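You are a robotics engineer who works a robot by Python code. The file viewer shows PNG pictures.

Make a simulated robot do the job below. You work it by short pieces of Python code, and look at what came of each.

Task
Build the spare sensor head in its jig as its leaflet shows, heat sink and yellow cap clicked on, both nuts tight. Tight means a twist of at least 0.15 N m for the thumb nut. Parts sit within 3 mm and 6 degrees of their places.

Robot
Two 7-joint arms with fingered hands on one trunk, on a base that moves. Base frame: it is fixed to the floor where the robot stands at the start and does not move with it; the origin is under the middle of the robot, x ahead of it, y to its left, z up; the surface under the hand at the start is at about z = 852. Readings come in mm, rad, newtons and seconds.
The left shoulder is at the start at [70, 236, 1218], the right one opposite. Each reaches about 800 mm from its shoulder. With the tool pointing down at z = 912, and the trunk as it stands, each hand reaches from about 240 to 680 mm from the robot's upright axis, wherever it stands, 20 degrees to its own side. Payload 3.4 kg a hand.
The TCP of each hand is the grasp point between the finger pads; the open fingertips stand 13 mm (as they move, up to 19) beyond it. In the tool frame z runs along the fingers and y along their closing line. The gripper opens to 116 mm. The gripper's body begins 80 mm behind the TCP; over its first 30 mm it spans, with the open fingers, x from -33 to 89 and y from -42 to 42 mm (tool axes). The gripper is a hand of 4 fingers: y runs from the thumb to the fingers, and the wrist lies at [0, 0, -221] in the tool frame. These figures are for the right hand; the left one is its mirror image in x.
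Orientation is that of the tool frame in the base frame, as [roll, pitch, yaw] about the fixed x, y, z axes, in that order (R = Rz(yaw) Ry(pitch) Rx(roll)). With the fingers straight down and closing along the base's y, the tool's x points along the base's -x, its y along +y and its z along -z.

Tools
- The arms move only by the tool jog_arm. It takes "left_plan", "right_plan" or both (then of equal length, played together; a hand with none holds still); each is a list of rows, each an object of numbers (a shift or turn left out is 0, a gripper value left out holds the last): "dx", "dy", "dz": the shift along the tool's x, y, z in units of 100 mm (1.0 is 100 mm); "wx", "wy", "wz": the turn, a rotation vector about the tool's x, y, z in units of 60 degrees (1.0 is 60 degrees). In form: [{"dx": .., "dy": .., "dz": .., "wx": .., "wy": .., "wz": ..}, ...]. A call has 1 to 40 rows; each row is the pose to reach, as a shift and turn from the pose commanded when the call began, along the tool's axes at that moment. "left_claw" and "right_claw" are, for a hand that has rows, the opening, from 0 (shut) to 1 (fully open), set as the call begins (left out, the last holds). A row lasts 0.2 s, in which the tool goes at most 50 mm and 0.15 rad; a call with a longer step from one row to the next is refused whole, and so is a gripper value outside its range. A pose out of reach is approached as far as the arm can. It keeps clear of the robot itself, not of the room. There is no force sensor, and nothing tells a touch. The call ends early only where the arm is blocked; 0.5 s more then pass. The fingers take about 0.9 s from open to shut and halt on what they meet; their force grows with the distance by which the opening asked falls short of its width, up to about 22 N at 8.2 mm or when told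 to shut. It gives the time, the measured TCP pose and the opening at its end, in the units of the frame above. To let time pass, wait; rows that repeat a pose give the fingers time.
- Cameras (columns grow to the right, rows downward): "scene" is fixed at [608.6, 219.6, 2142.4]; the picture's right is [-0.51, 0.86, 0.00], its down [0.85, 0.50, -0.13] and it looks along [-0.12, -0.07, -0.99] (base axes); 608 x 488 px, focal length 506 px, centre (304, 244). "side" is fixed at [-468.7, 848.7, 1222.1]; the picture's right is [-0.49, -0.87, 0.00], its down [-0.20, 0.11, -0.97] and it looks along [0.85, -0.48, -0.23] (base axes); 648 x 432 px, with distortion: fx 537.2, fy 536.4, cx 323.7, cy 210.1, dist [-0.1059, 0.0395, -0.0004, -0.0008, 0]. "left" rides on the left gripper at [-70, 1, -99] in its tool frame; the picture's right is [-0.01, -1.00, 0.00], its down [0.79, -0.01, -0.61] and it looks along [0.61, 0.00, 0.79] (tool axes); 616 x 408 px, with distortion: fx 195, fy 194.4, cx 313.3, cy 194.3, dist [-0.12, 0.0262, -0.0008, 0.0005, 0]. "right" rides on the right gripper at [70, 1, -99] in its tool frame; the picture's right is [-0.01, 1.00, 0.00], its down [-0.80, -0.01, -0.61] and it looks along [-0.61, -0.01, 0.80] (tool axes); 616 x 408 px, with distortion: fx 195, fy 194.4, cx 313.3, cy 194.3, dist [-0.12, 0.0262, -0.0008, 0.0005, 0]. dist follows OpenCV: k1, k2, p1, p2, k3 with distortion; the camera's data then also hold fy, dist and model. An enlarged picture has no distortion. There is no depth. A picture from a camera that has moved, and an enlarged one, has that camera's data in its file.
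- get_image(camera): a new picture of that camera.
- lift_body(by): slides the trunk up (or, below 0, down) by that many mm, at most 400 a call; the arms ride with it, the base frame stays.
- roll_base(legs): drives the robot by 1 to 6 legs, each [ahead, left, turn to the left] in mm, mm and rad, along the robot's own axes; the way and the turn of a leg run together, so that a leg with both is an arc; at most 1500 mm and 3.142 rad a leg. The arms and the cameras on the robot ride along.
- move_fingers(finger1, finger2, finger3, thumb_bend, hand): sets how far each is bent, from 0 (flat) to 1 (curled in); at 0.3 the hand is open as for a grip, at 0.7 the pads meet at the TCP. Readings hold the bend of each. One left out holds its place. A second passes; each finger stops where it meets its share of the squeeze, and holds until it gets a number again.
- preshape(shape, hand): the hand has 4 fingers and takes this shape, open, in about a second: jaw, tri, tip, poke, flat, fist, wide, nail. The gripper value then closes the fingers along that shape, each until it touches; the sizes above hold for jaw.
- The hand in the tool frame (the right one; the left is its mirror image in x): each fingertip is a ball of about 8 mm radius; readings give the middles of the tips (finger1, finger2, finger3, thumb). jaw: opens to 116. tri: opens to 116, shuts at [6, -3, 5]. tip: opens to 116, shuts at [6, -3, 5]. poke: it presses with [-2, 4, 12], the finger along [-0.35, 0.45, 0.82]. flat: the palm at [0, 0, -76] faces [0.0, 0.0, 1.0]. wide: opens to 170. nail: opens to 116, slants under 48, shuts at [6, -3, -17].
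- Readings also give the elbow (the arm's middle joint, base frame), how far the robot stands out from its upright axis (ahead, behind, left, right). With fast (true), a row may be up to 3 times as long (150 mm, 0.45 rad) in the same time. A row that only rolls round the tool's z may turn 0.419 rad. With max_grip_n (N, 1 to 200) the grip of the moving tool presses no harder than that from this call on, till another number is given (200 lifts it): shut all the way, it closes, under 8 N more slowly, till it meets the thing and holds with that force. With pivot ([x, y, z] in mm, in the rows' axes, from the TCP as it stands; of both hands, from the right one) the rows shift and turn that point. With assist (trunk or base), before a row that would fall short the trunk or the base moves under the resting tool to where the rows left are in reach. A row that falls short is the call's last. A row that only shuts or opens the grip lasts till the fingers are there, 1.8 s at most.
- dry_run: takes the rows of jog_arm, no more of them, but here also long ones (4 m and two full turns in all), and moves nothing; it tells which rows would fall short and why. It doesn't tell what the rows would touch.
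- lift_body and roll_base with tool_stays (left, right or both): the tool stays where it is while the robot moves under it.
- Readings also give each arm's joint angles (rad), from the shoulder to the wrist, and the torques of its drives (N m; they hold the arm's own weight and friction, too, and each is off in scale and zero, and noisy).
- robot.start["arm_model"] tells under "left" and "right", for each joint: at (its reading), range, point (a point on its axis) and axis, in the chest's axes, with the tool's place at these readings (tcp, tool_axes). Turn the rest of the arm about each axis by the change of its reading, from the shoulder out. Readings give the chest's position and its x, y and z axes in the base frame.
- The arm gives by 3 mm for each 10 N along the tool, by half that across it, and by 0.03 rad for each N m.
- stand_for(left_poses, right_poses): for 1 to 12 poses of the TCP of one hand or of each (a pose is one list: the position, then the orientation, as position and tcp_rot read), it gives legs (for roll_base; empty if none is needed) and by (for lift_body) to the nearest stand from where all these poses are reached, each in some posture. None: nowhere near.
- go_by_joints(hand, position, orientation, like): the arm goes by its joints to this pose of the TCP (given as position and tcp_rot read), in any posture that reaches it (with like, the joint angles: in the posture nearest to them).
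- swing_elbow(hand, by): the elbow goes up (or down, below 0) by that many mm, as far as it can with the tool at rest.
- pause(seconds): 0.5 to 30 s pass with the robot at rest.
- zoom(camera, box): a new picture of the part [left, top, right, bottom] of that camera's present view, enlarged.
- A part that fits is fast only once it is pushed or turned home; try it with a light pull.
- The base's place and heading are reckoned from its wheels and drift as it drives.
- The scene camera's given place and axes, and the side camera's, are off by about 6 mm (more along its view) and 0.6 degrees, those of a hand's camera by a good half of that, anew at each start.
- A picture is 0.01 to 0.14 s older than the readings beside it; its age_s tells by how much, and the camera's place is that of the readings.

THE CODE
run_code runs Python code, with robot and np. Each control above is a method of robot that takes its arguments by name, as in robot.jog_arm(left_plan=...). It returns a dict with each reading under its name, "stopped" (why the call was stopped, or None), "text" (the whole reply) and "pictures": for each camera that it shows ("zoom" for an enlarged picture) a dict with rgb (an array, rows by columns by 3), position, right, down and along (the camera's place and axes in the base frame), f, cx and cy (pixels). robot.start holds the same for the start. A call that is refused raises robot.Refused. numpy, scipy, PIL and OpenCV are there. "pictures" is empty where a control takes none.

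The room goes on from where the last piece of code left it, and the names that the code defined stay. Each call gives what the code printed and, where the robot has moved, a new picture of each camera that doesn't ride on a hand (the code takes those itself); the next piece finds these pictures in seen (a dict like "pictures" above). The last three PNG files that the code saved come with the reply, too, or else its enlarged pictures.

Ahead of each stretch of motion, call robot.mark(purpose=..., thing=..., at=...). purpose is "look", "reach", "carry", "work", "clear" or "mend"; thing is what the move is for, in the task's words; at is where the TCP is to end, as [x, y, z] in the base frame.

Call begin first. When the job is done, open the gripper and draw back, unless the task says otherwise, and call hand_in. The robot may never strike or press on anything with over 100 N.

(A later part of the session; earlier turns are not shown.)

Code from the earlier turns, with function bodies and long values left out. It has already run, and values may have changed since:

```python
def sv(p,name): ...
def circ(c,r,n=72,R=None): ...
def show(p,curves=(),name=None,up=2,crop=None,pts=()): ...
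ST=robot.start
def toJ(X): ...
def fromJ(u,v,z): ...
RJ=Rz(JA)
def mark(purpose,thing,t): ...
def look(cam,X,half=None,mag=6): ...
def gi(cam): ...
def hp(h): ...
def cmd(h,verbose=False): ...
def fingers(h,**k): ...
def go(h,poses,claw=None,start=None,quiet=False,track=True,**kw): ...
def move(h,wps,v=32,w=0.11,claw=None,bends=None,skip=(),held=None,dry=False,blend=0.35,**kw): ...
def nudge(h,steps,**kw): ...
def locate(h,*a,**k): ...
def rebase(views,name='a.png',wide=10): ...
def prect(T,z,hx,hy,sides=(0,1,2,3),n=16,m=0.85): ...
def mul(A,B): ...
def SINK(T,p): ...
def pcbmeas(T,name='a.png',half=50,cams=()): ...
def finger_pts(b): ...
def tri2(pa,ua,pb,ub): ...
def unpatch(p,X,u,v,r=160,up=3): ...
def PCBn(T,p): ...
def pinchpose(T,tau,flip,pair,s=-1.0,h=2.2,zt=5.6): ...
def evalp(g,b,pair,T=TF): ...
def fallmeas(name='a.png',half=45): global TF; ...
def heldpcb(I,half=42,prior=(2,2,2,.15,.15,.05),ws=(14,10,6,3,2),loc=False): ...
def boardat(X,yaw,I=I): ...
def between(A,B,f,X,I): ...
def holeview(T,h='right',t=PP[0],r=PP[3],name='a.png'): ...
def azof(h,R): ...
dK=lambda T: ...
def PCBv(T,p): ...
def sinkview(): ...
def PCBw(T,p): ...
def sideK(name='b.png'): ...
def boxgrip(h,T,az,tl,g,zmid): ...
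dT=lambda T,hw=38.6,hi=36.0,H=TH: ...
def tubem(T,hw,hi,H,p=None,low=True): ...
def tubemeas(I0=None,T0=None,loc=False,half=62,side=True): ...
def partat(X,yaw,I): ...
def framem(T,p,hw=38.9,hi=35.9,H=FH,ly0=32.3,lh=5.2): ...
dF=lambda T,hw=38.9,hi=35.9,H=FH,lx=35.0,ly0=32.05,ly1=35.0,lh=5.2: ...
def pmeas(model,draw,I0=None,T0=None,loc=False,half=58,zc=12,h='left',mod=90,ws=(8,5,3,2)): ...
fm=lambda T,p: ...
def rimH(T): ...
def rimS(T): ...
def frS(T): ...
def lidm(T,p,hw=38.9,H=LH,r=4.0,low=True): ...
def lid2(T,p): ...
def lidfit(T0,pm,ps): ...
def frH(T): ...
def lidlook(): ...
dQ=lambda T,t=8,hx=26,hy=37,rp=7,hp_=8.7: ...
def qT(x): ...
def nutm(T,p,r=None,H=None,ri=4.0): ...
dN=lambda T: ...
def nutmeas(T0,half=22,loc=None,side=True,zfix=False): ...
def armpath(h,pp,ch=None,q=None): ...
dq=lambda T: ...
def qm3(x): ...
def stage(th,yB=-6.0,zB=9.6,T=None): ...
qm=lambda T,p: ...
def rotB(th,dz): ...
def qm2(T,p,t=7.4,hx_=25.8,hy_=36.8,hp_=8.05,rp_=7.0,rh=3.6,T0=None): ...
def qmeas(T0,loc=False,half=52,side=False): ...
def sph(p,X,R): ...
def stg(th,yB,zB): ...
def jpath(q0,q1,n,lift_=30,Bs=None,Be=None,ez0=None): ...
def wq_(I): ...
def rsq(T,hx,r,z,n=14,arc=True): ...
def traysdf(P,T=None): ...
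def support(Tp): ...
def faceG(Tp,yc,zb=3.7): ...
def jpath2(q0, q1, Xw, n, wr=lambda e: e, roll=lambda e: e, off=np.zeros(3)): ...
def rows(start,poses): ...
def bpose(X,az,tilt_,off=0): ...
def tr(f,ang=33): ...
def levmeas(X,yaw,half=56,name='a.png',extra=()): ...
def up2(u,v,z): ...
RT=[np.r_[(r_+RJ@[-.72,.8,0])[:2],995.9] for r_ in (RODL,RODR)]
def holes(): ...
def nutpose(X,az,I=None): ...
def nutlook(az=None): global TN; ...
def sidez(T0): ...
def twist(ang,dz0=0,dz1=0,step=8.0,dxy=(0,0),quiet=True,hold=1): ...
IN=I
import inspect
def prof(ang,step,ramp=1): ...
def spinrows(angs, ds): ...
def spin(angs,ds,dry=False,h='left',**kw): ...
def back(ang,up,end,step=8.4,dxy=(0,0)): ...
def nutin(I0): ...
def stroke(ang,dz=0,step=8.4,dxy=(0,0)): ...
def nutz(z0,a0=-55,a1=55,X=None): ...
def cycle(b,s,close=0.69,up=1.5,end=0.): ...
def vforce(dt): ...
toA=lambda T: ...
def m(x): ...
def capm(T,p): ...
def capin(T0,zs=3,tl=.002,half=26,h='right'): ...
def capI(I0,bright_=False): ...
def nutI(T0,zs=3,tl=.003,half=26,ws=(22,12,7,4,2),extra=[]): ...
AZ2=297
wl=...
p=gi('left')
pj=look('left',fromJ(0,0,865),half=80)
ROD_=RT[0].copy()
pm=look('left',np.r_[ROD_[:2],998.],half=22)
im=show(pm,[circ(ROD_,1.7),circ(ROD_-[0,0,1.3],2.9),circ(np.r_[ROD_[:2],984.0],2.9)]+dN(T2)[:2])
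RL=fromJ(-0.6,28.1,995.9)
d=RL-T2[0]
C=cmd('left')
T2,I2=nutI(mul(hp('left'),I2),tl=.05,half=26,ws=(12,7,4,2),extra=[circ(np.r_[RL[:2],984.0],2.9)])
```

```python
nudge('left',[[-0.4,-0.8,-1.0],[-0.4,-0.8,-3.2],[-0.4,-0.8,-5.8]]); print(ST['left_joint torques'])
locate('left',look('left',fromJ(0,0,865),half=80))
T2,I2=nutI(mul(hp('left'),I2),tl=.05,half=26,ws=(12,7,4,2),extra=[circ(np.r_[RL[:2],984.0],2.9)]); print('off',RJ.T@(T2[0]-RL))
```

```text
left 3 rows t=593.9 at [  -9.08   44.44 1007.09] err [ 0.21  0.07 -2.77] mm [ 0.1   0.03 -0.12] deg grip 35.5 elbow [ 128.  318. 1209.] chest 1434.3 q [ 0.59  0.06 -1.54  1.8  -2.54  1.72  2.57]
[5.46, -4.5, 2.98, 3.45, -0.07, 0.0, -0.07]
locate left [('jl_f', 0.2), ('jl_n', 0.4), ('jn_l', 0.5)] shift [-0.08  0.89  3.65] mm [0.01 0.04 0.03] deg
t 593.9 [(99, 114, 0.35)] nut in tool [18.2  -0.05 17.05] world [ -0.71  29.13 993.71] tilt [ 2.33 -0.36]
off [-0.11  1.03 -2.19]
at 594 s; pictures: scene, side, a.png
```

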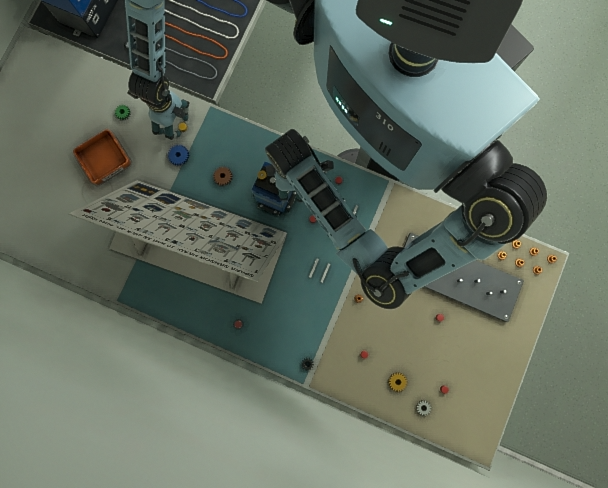

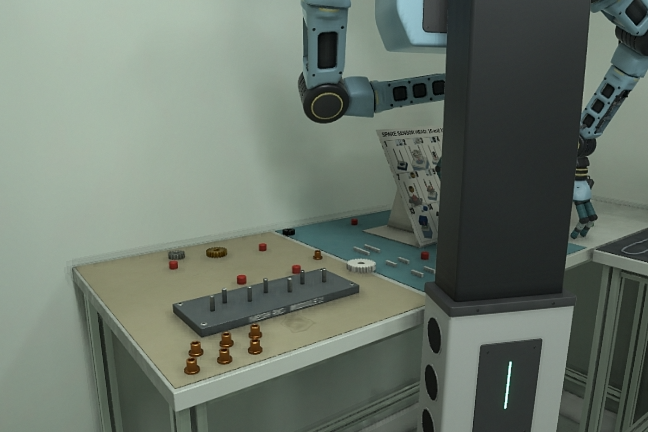

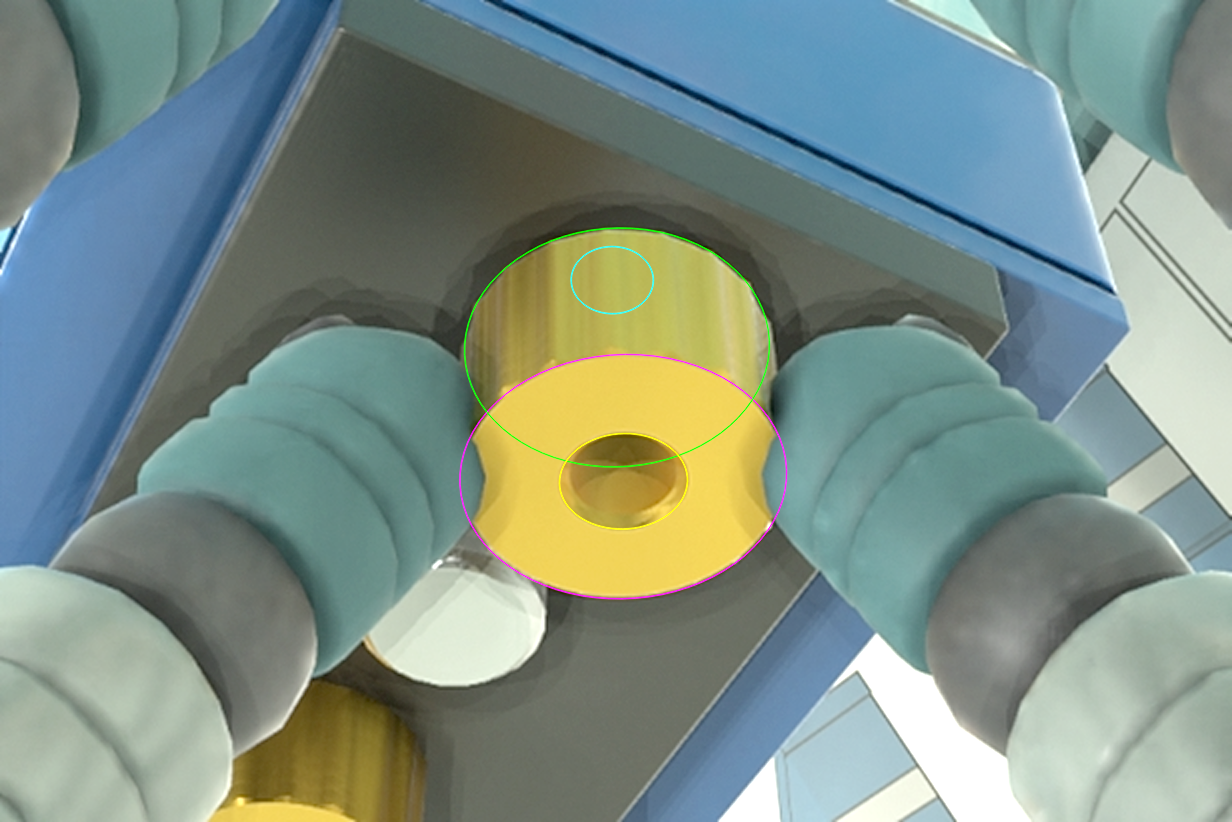

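```python
nudge('left',[[0,-0.4,-2.0],[0,-0.5,-4.0],[0,-0.5,-5.6]]); print(ST['left_joint torques'])
locate('left',look('left',fromJ(0,0,865),half=80))
T2,I2=nutI(mul(hp('left'),I2),tl=.05,half=26,ws=(12,7,4,2),extra=[circ(np.r_[RL[:2],984.0],2.9)]); print('off',RJ.T@(T2[0]-RL))
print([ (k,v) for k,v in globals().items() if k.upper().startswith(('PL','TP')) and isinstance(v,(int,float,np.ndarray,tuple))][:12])
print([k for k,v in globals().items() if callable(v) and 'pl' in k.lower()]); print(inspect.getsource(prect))
```

```text
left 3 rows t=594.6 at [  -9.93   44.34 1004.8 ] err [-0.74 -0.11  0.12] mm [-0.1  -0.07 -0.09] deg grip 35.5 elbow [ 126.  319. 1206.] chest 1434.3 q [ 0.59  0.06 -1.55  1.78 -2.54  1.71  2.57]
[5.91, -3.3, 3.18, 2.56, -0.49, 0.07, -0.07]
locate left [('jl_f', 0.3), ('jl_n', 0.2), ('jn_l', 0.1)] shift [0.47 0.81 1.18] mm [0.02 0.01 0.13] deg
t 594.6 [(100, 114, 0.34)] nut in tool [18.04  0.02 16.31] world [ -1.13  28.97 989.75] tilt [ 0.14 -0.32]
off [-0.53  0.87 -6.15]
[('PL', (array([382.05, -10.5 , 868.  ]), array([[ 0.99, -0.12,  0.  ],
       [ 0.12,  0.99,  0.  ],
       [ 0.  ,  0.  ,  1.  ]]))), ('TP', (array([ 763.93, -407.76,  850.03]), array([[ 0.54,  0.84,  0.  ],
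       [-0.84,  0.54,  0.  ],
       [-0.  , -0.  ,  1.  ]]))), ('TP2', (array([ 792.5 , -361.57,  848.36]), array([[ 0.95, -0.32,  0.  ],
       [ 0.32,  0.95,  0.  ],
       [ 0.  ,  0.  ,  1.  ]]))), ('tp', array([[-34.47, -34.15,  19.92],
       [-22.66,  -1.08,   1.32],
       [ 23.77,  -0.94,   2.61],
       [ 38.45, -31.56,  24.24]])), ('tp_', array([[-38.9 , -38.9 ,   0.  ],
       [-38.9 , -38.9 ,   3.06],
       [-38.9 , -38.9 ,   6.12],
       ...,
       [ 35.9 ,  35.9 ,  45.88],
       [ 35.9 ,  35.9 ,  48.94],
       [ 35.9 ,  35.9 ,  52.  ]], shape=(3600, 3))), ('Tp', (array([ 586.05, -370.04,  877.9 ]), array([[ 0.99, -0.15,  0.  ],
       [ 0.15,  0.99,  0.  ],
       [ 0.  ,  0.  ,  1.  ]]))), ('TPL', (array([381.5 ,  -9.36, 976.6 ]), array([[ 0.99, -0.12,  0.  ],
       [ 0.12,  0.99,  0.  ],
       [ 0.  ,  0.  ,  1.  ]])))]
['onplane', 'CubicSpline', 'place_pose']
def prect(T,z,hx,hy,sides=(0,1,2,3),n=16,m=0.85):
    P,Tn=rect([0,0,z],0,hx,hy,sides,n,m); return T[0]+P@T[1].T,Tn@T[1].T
at 595 s; pictures: scene, side, a.png
```

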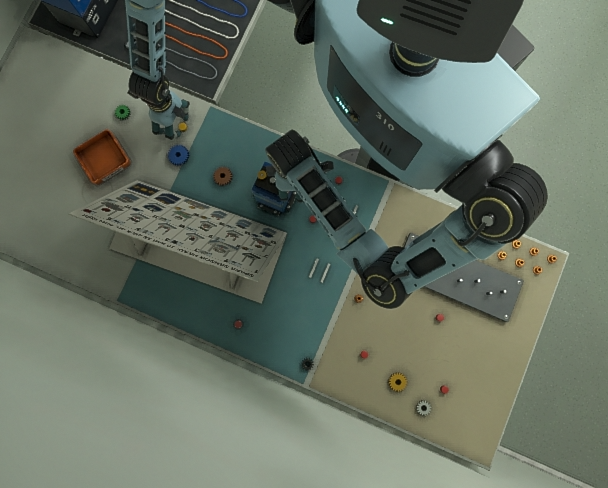

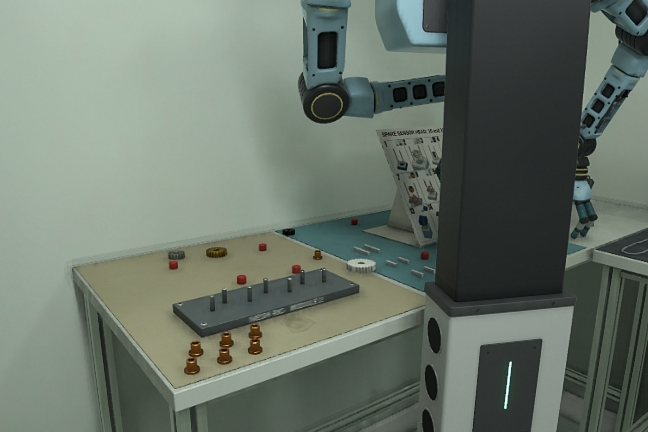

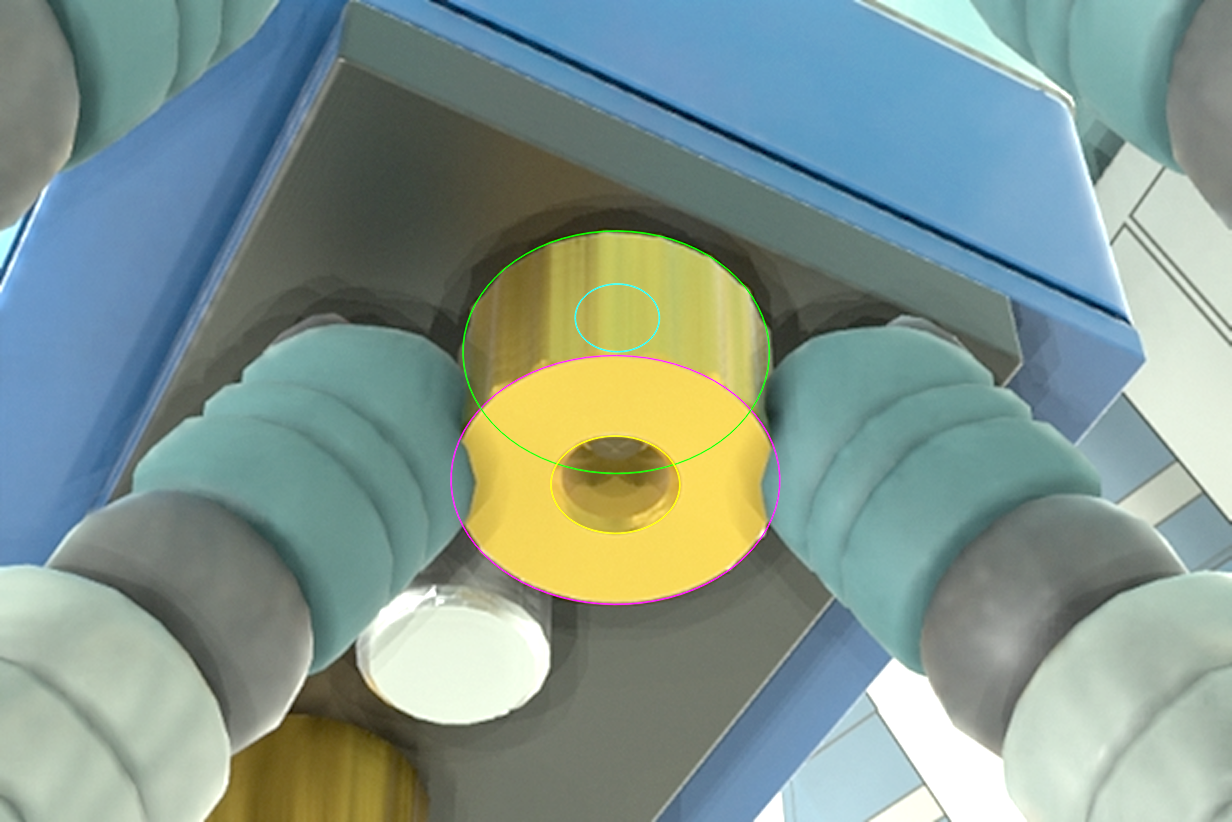

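```python
PIV=np.array([18.15,0.0,0.]); mark('work','second brass thumb nut',hp('left')[0])
stroke(80,0,step=7.5)
locate('left',look('left',fromJ(0,0,865),half=80))
T2,I2=nutI(mul(hp('left'),I2),tl=.02,half=36,ws=(12,7,4,2)); print(ST['left_fingertips'])
```

```text
12 rows t 597.6 pivot [  -0.86   27.48 1003.11] az 217.1 q [0.906, 0.056, -1.745, 1.754, -2.262, 1.508, 1.307] torq [7.24, -4.24, 3.71, 2.35, -0.02, -0.21, -0.08] [0.58, 0.64, 0.64, 0.58]
locate left [('jf_l', 0.2), ('jf_r', 0.1), ('jl_f', 0.3), ('jl_n', 0.1)] shift [0.28 0.95 1.56] mm [0.04 0.01 0.11] deg
t 597.6 [(105, 114, 0.24)] nut in tool [17.59 -0.03 15.21] world [ -0.07  28.67 989.45] tilt [-0.07 -0.26]
[[-19.5, 25.8, 5.4], [18.6, 16.0, 5.6], [18.3, -15.8, 6.1], [-19.3, -25.5, 5.2]]
at 598 s; pictures: scene, side, a.png
```

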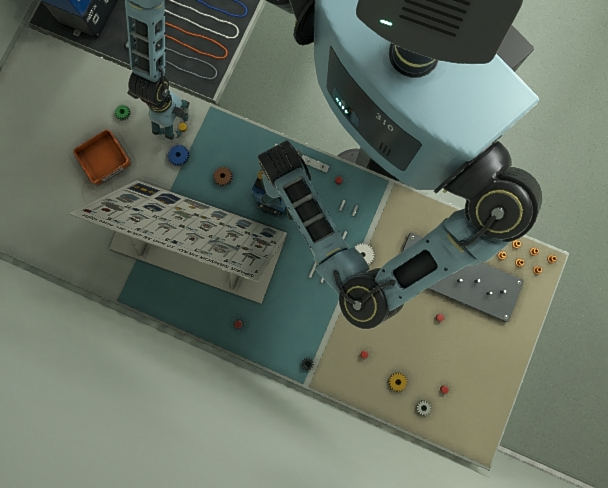

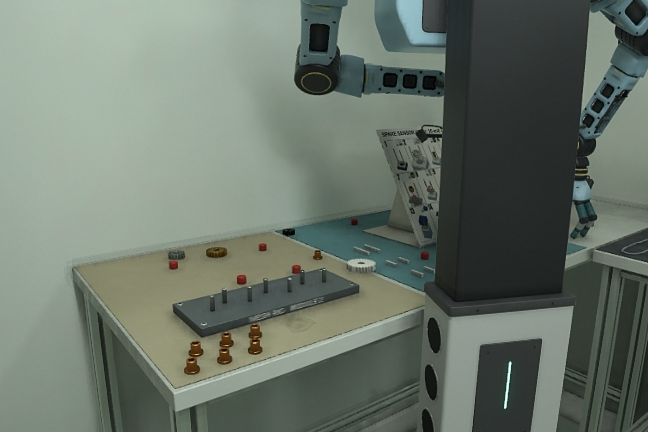

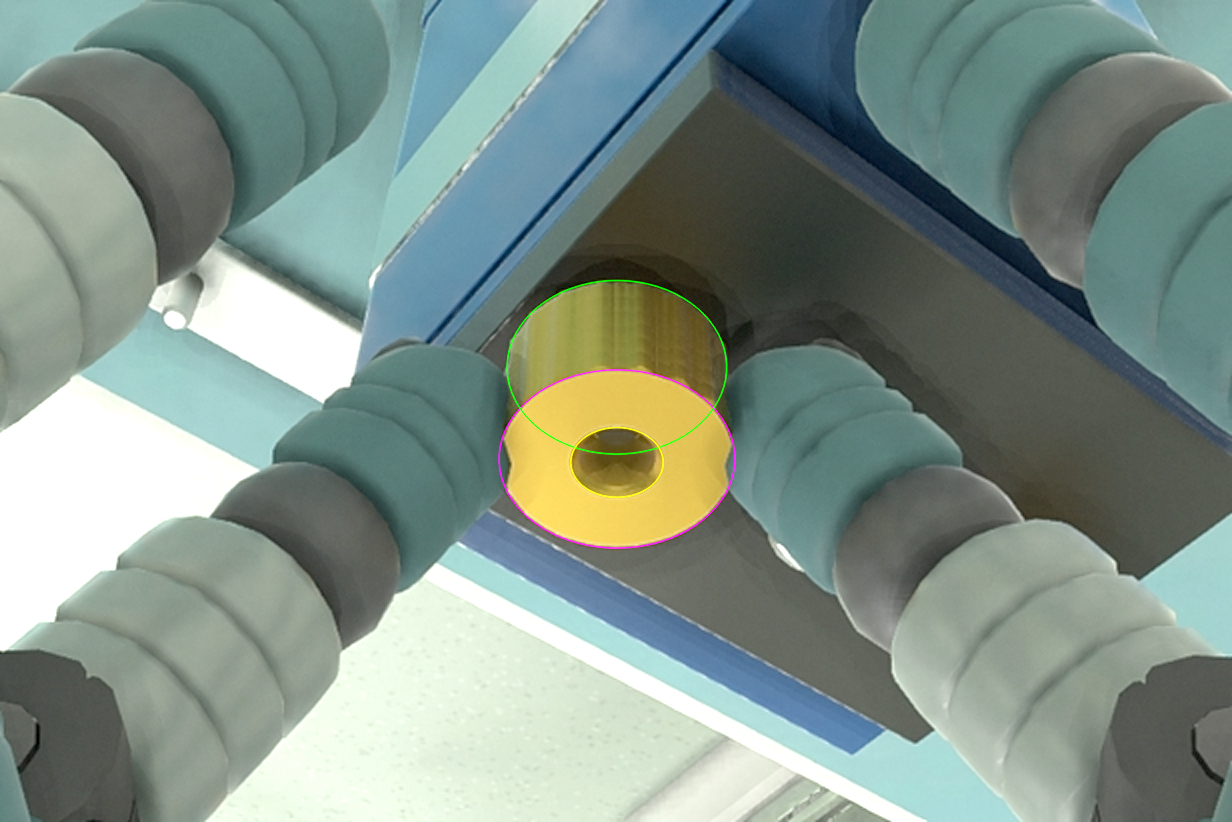

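```python
fingers('left',finger2=0.605,finger3=0.605,finger1=0.26,thumb_bend=0.26); print(ST['left_joint torques'])
T2,I2=nutI(mul(hp('left'),I2),tl=.004,ws=(12,7,4,2))
up=19.4-I2[0][2]; PIV=np.array([I2[0][0],I2[0][1],0.]); print(up)
a=prof(90,8.4,1); n=len(a); zz=np.interp(np.arange(n),[-1,2,n-1],[0,-up,-up])
spin(a,[[0,0,z] for z in zz],dry=True)
```

```text
t 598.9 bend [0.38, 0.6, 0.6, 0.3] tips [[-18.8, 54.8, 6.2], [19.6, 24.0, 5.2], [19.3, -21.9, 5.2], [-19.2, -68.9, 3.3]] w 109.1
[7.37, -3.94, 4.39, 2.77, -0.02, 0.04, -0.02]
t 598.9 [(112, 114, 0.35)] nut in tool [17.14  0.05 14.56] world [ -0.62  27.83 988.05] tilt [-0.08 -0.22]
4.838205997194699
12 every row is in reach
left fingertips at the last pose, as now bent (base frame): [[313.0, 5.0, 1001.0], [362.0, 0.0, 1002.0], [395.0, 32.0, 1002.0], [402.0, 92.0, 1004.0]]
at 599 s; pictures: scene, side, a.png
```

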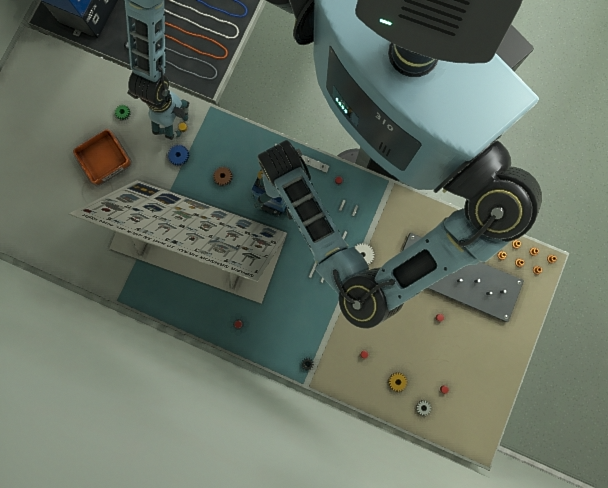

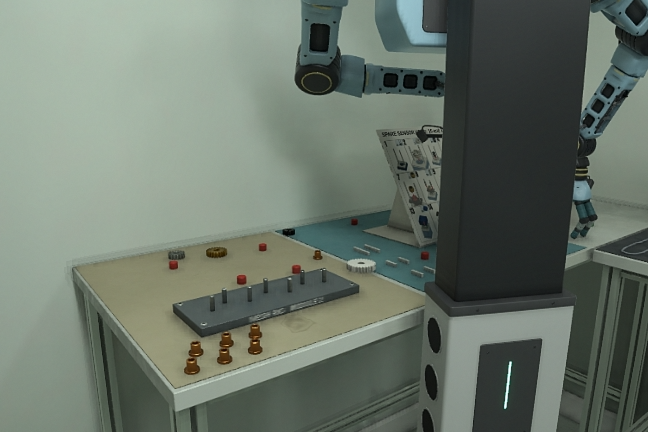

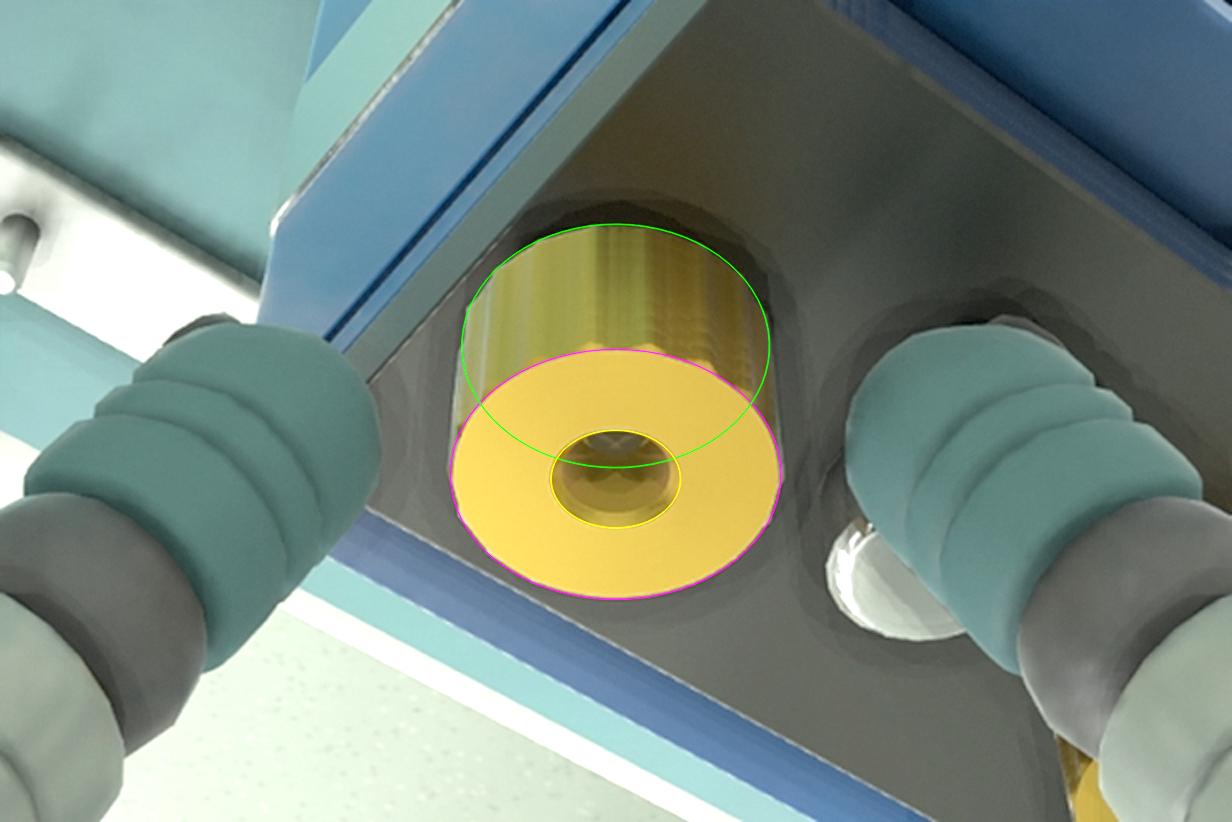

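```python
PIV=np.array([18.3,0.0,0.])
xx=np.interp(np.arange(n),[-1,2,n-1],[0,-1.1,-1.1]); spin(a,[[x,0,z] for x,z in zip(xx,zz)])
T2,I2=nutI(mul(hp('left'),(np.array([18.3,0,19.4]),I2[1])),tl=.004); print(ST['left_fingertips'])
a2=prof(-325,8.5,1); spin(a2,[[0,0,0]]*len(a2),dry=True)
```

```text
12 rows t 601.9 pivot [  -0.92   28.79 1006.06] az 307.3 q [0.555, 0.045, -1.52, 1.784, -2.574, 1.735, 2.721] torq [5.31, -6.08, 3.17, 3.64, 0.08, 0.11, -0.09] [0.26, 0.6, 0.6, 0.26]
t 601.9 [(111, 114, 0.38)] nut in tool [18.03  0.53 18.37] world [ -1.55  28.66 987.69] tilt [ 0.3  -0.23]
[[-19.3, 69.1, 2.7], [19.6, 24.0, 5.2], [19.3, -21.9, 5.2], [-18.7, -70.2, 2.2]]
40 every row is in reach
left fingertips at the last pose, as now bent (base frame): [[327.0, -44.0, 1004.0], [374.0, -5.0, 1002.0], [382.0, 39.0, 1002.0], [354.0, 93.0, 1004.0]]
at 602 s; pictures: scene, side, a.png
```

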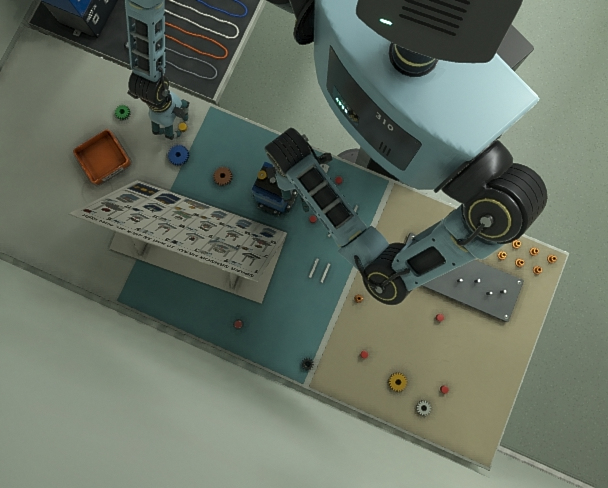

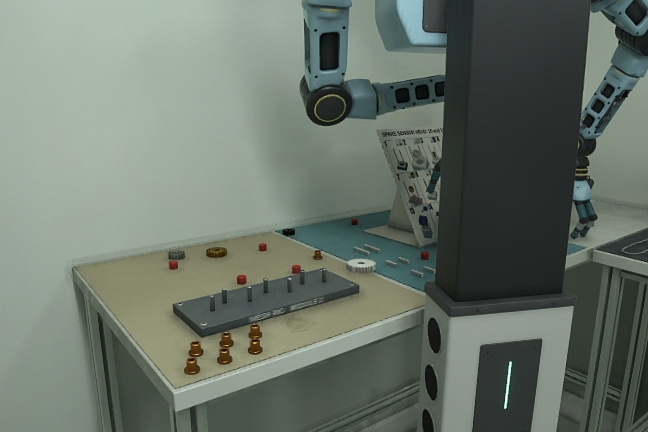

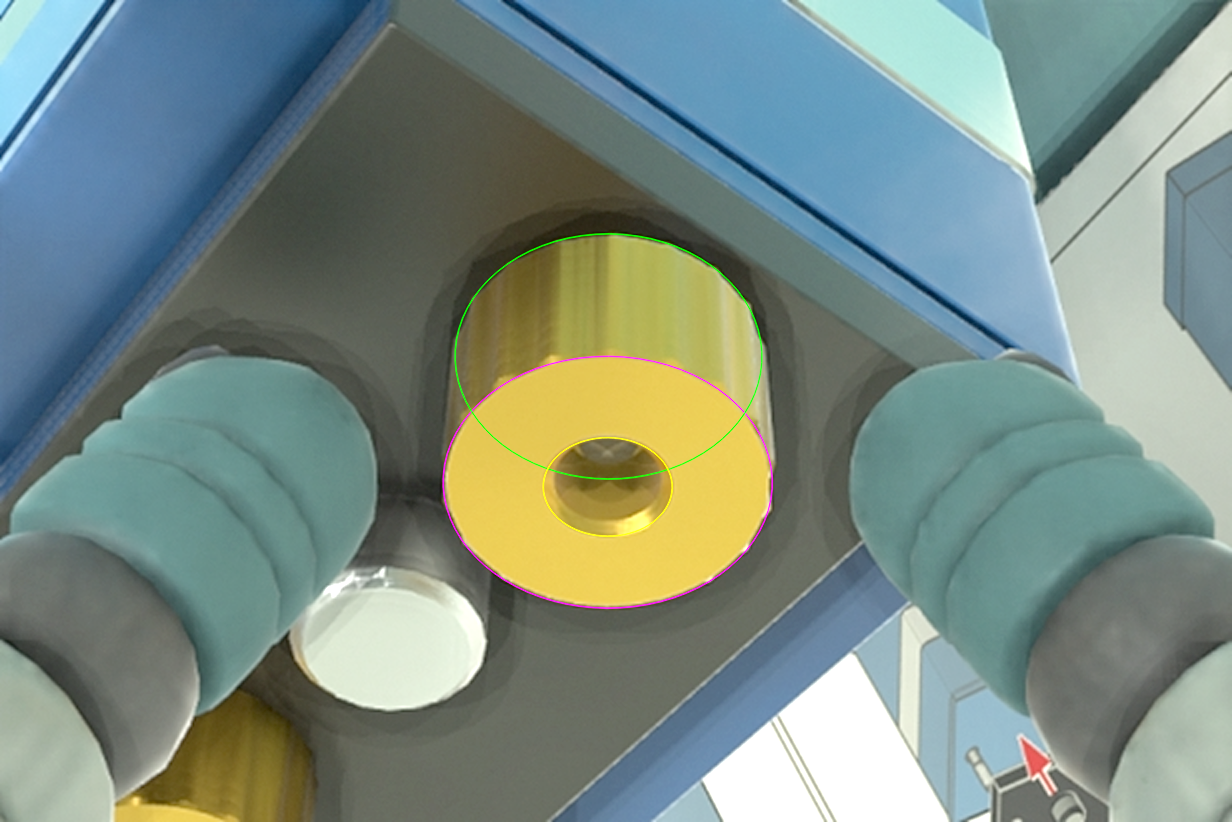

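```python
fingers('left',finger2=0.74,finger3=0.74)
stroke(325,0,step=8.5,dxy=(0,0.3))
locate('left',look('left',fromJ(0,0,865),half=80))
T2,I2=nutI(mul(hp('left'),(np.array([18.3,0,19.8]),I2[1])),tl=.004); print(ST['left_fingertips'],toJ(ST['left_elbow']))
```

```text
t 602.8 bend [0.26, 0.64, 0.65, 0.26] tips [[-19.3, 69.1, 2.7], [19.0, 16.4, 5.3], [19.5, -15.1, 5.4], [-18.7, -70.2, 2.2]] w 124.8
40 rows t 611.4 pivot [  -0.47   27.56 1010.2 ] az 342.0 q [1.36, -0.213, -2.105, 1.74, -1.888, 1.143, -2.496] torq [7.37, -1.04, 3.5, 0.18, -0.3, -0.36, -0.12] [0.26, 0.69, 0.69, 0.26]
locate left [('jl_f', 0.1), ('jl_n', 0.0), ('jn_l', 0.2), ('jn_r', 0.1)] shift [0.27 0.32 0.83] mm [ 0.02 -0.02  0.07] deg
t 611.4 [(40, 114, 0.44)] nut in tool [12.41 -0.25 15.13] world [ -5.57  29.95 995.87] tilt [-0.16 -0.26]
[[-19.3, 69.1, 2.7], [18.8, 10.0, 1.4], [18.7, -9.5, 2.0], [-18.7, -70.2, 2.2]] [ 186.95  216.55 1365.3 ]
at 611 s; pictures: scene, side, a.png
```

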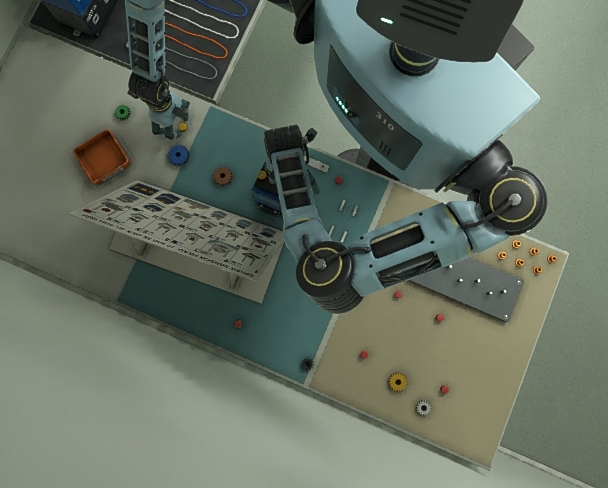

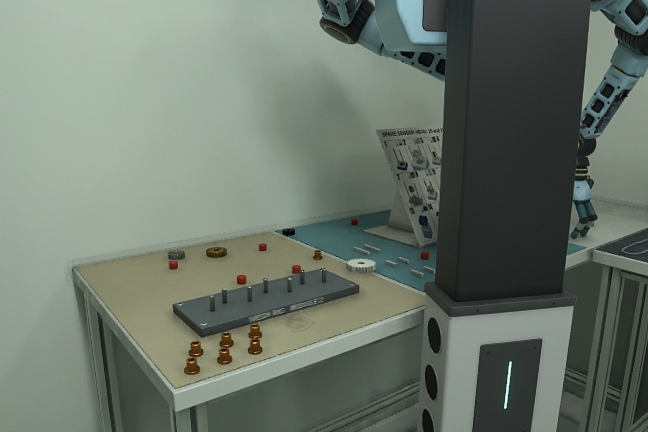

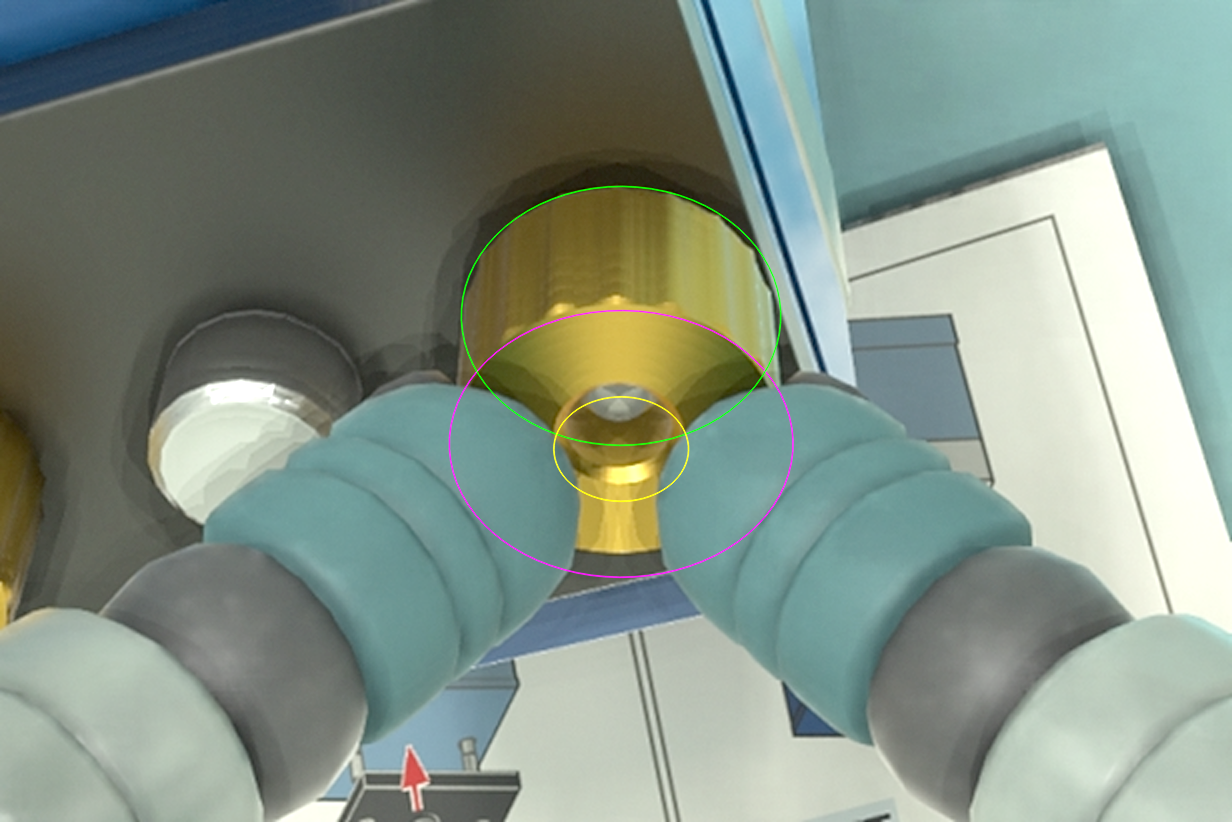

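```python
print(vforce(np.array(ST['left_joint torques'])))
tq_loaded=np.array(ST['left_joint torques'])
fingers('left',finger2=0.605,finger3=0.605); print(ST['left_joint torques'],vforce(tq_loaded-np.array(ST['left_joint torques'])))
locate('left',look('left',fromJ(0,0,865),half=80))
T2,I2=nutI(mul(hp('left'),(np.array([18.3,0,20.0]),IN[1])),tl=.004); print(ST['left_fingertips'])
```

```text
(array([ 0.5, -1.8, 14.9]), -0.081)
t 612.8 bend [0.26, 0.6, 0.6, 0.26] tips [[-19.3, 69.1, 2.7], [18.4, 22.9, 3.9], [19.0, -21.4, 3.2], [-18.7, -70.2, 2.2]] w 124.8
[7.21, -1.62, 4.75, 1.14, -0.05, -0.07, -0.02] (array([ 0.4, -1.8, -5.9]), -0.068)
locate left [('jl_f', 0.1), ('jl_n', 0.1), ('jn_l', 0.2), ('jn_r', 0.1)] shift [ 0.07 -0.13  1.1 ] mm [-0.   -0.01  0.07] deg
t 612.8 [(110, 114, 0.4)] nut in tool [17.11 -0.93 20.15] world [ -1.06  28.42 988.24] tilt [-0.02 -0.17]
[[-19.3, 69.1, 2.7], [18.4, 22.9, 3.9], [19.0, -21.4, 3.2], [-18.7, -70.2, 2.2]]
at 613 s; pictures: scene, side, a.png
```

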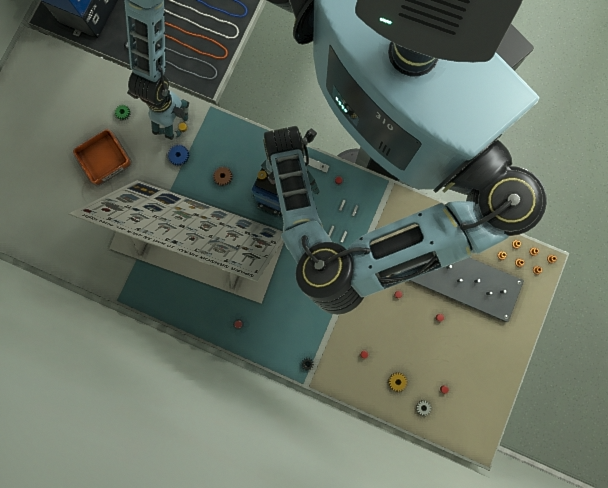

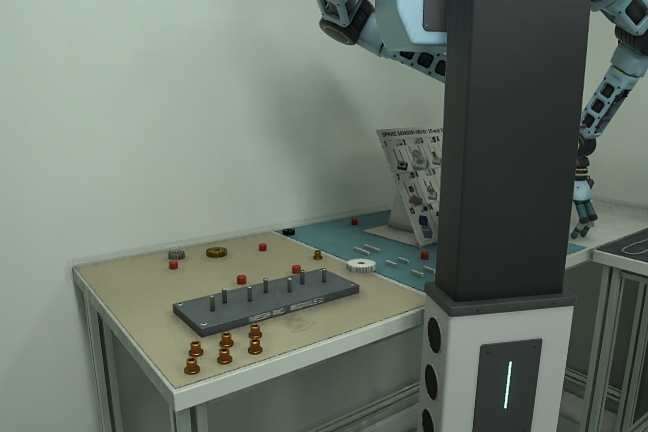

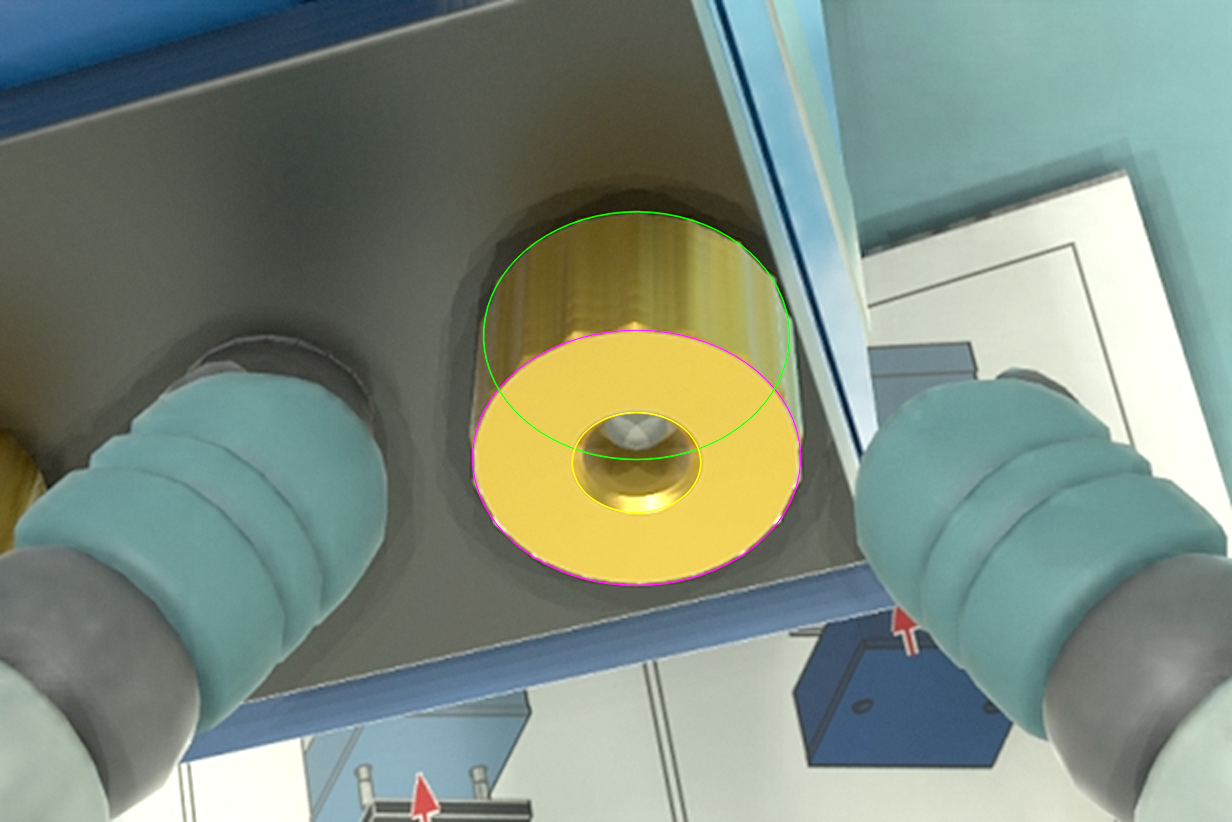

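```python
back(325,2.0,0.7,step=8.5)
T2,I2=nutI(mul(hp('left'),(np.array([18.2,0,20.0]),IN[1])),tl=.004)
e=I2[0][:2]-[18.3,0]; assert np.abs(e).max()<1.3
fingers('left',finger2=0.685,finger3=0.685)
stroke(325,0,step=8.5,dxy=(-1.2,-0.2))
locate('left',look('left',fromJ(0,0,865),half=80))
T2,I2=nutI(mul(hp('left'),(np.array([18.2,0,21.8]),IN[1])),tl=.004); print(ST['left_fingertips'])
```

```text
40 rows t 621.3 pivot [  -0.74   28.28 1007.31] az 307.2 q [0.564, 0.045, -1.522, 1.782, -2.566, 1.733, 2.721] torq [5.15, -5.7, 3.08, 3.94, -0.04, 0.11, -0.02] [0.26, 0.6, 0.6, 0.26]
t 621.3 [(109, 114, 0.35)] nut in tool [17.72  0.68 20.5 ] world [ -1.73  28.35 986.82] tilt [ 0.   -0.23]
t 622.2 bend [0.26, 0.63, 0.65, 0.26] tips [[-19.3, 69.1, 2.7], [19.3, 16.6, 6.9], [19.2, -14.4, 5.7], [-18.7, -70.2, 2.2]] w 124.8
40 rows t 630.7 pivot [  -0.97   29.17 1009.  ] az 342.3 q [1.36, -0.202, -2.107, 1.751, -1.897, 1.133, -2.485] torq [7.1, -2.0, 3.66, 0.88, 0.43, 0.04, -0.04] [0.26, 0.63, 0.65, 0.26]
locate left [('jl_f', 0.1), ('jl_n', 0.1), ('jn_l', 0.1), ('jn_r', 0.1)] shift [ 0.49 -0.18  0.96] mm [-0.   -0.02  0.05] deg
t 630.7 [(95, 114, 0.37)] nut in tool [17.84  0.53 22.37] world [ -1.13  28.46 987.6 ] tilt [-0.07  0.  ]
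[[-19.3, 69.1, 2.7], [19.3, 16.6, 6.9], [19.5, -14.3, 6.4], [-18.7, -70.2, 2.2]]
at 631 s; pictures: scene, side, a.png
```

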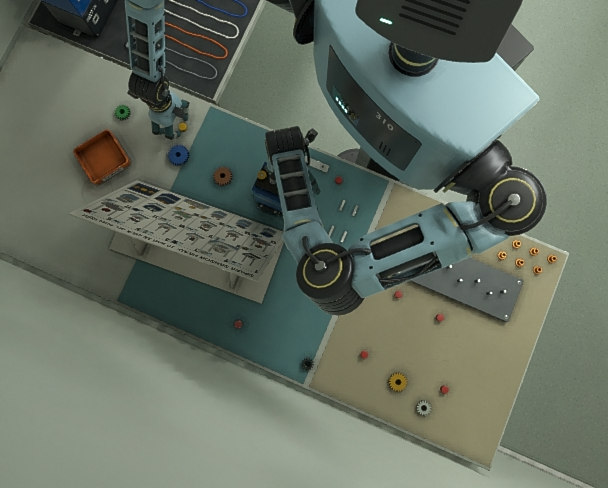

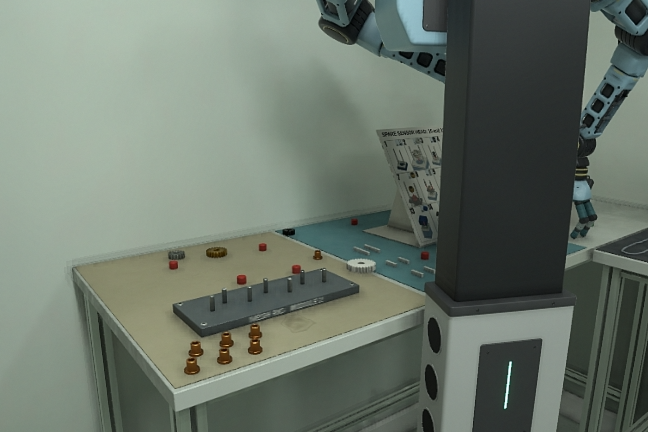

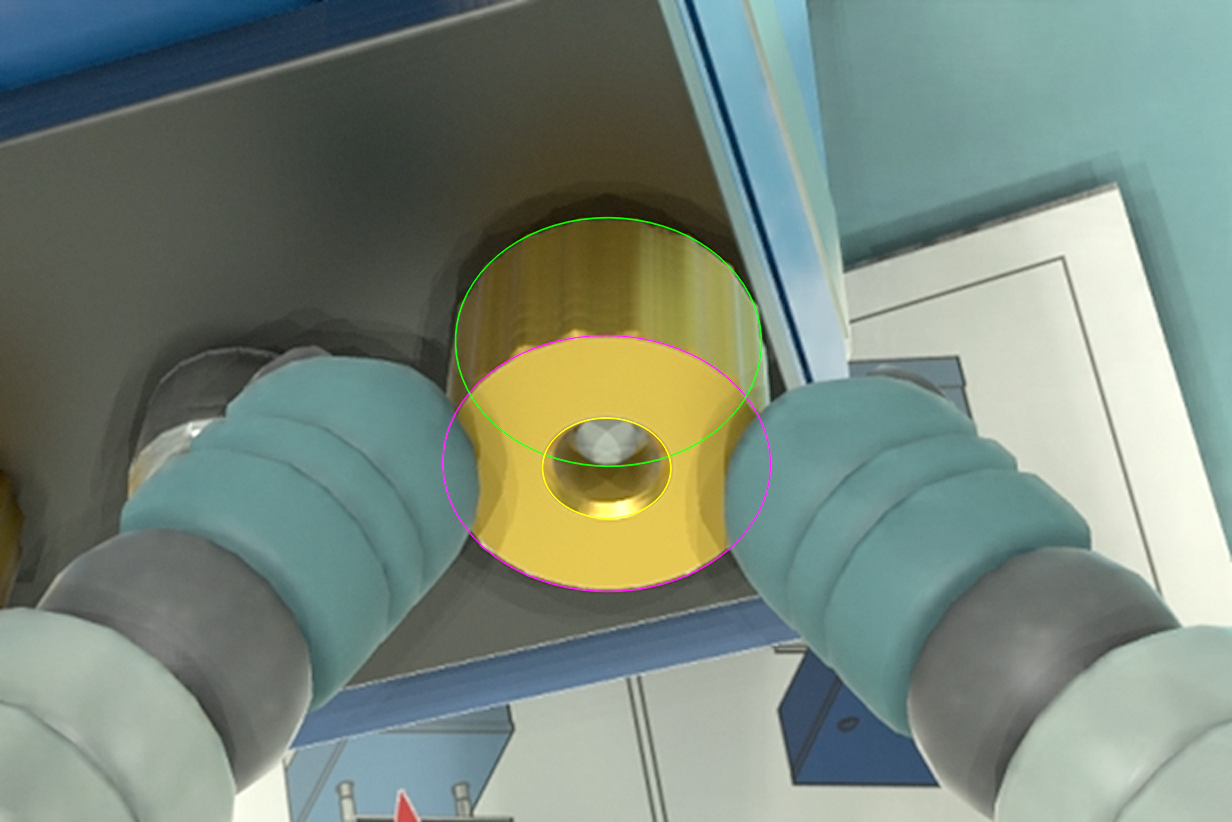

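```python
fingers('left',finger2=0.605,finger3=0.605)
back(325,1.0,-0.6,step=8.5,dxy=(0.11,1.06))
T2,I2=nutI(mul(hp('left'),(np.array([18.2,0,20.8]),IN[1])),tl=.004)
e=I2[0][:2]-[18.3,0]; assert np.abs(e).max()<1.3
fingers('left',finger2=0.685,finger3=0.685)
stroke(325,0,step=8.5,dxy=(-0.8,-0.25))
locate('left',look('left',fromJ(0,0,865),half=80))
T2,I2=nutI(mul(hp('left'),(np.array([18.2,0,22.6]),IN[1])),tl=.004); print(ST['left_fingertips'])
```

```text
t 632.0 bend [0.26, 0.61, 0.6, 0.26] tips [[-19.3, 69.1, 2.7], [19.2, 19.4, 7.6], [19.1, -21.8, 6.1], [-18.7, -70.2, 2.2]] w 124.8
40 rows t 640.5 pivot [  -0.64   28.99 1007.57] az 307.2 q [0.56, 0.044, -1.522, 1.778, -2.567, 1.731, 2.719] torq [4.96, -4.9, 3.31, 3.82, -0.07, 0.02, -0.01] [0.26, 0.6, 0.6, 0.26]
t 640.5 [(109, 114, 0.38)] nut in tool [19.72 -0.62 20.49] world [  0.59  28.27 987.07] tilt [ 0.08 -0.24]
Traceback (most recent call last):
  File "code384", line 4, in <module>
    e=I2[0][:2]-[18.3,0]; assert np.abs(e).max()<1.3
                                 ^^^^^^^^^^^^^^^^^^^
AssertionError
at 641 s; pictures: scene, side, a.png
```

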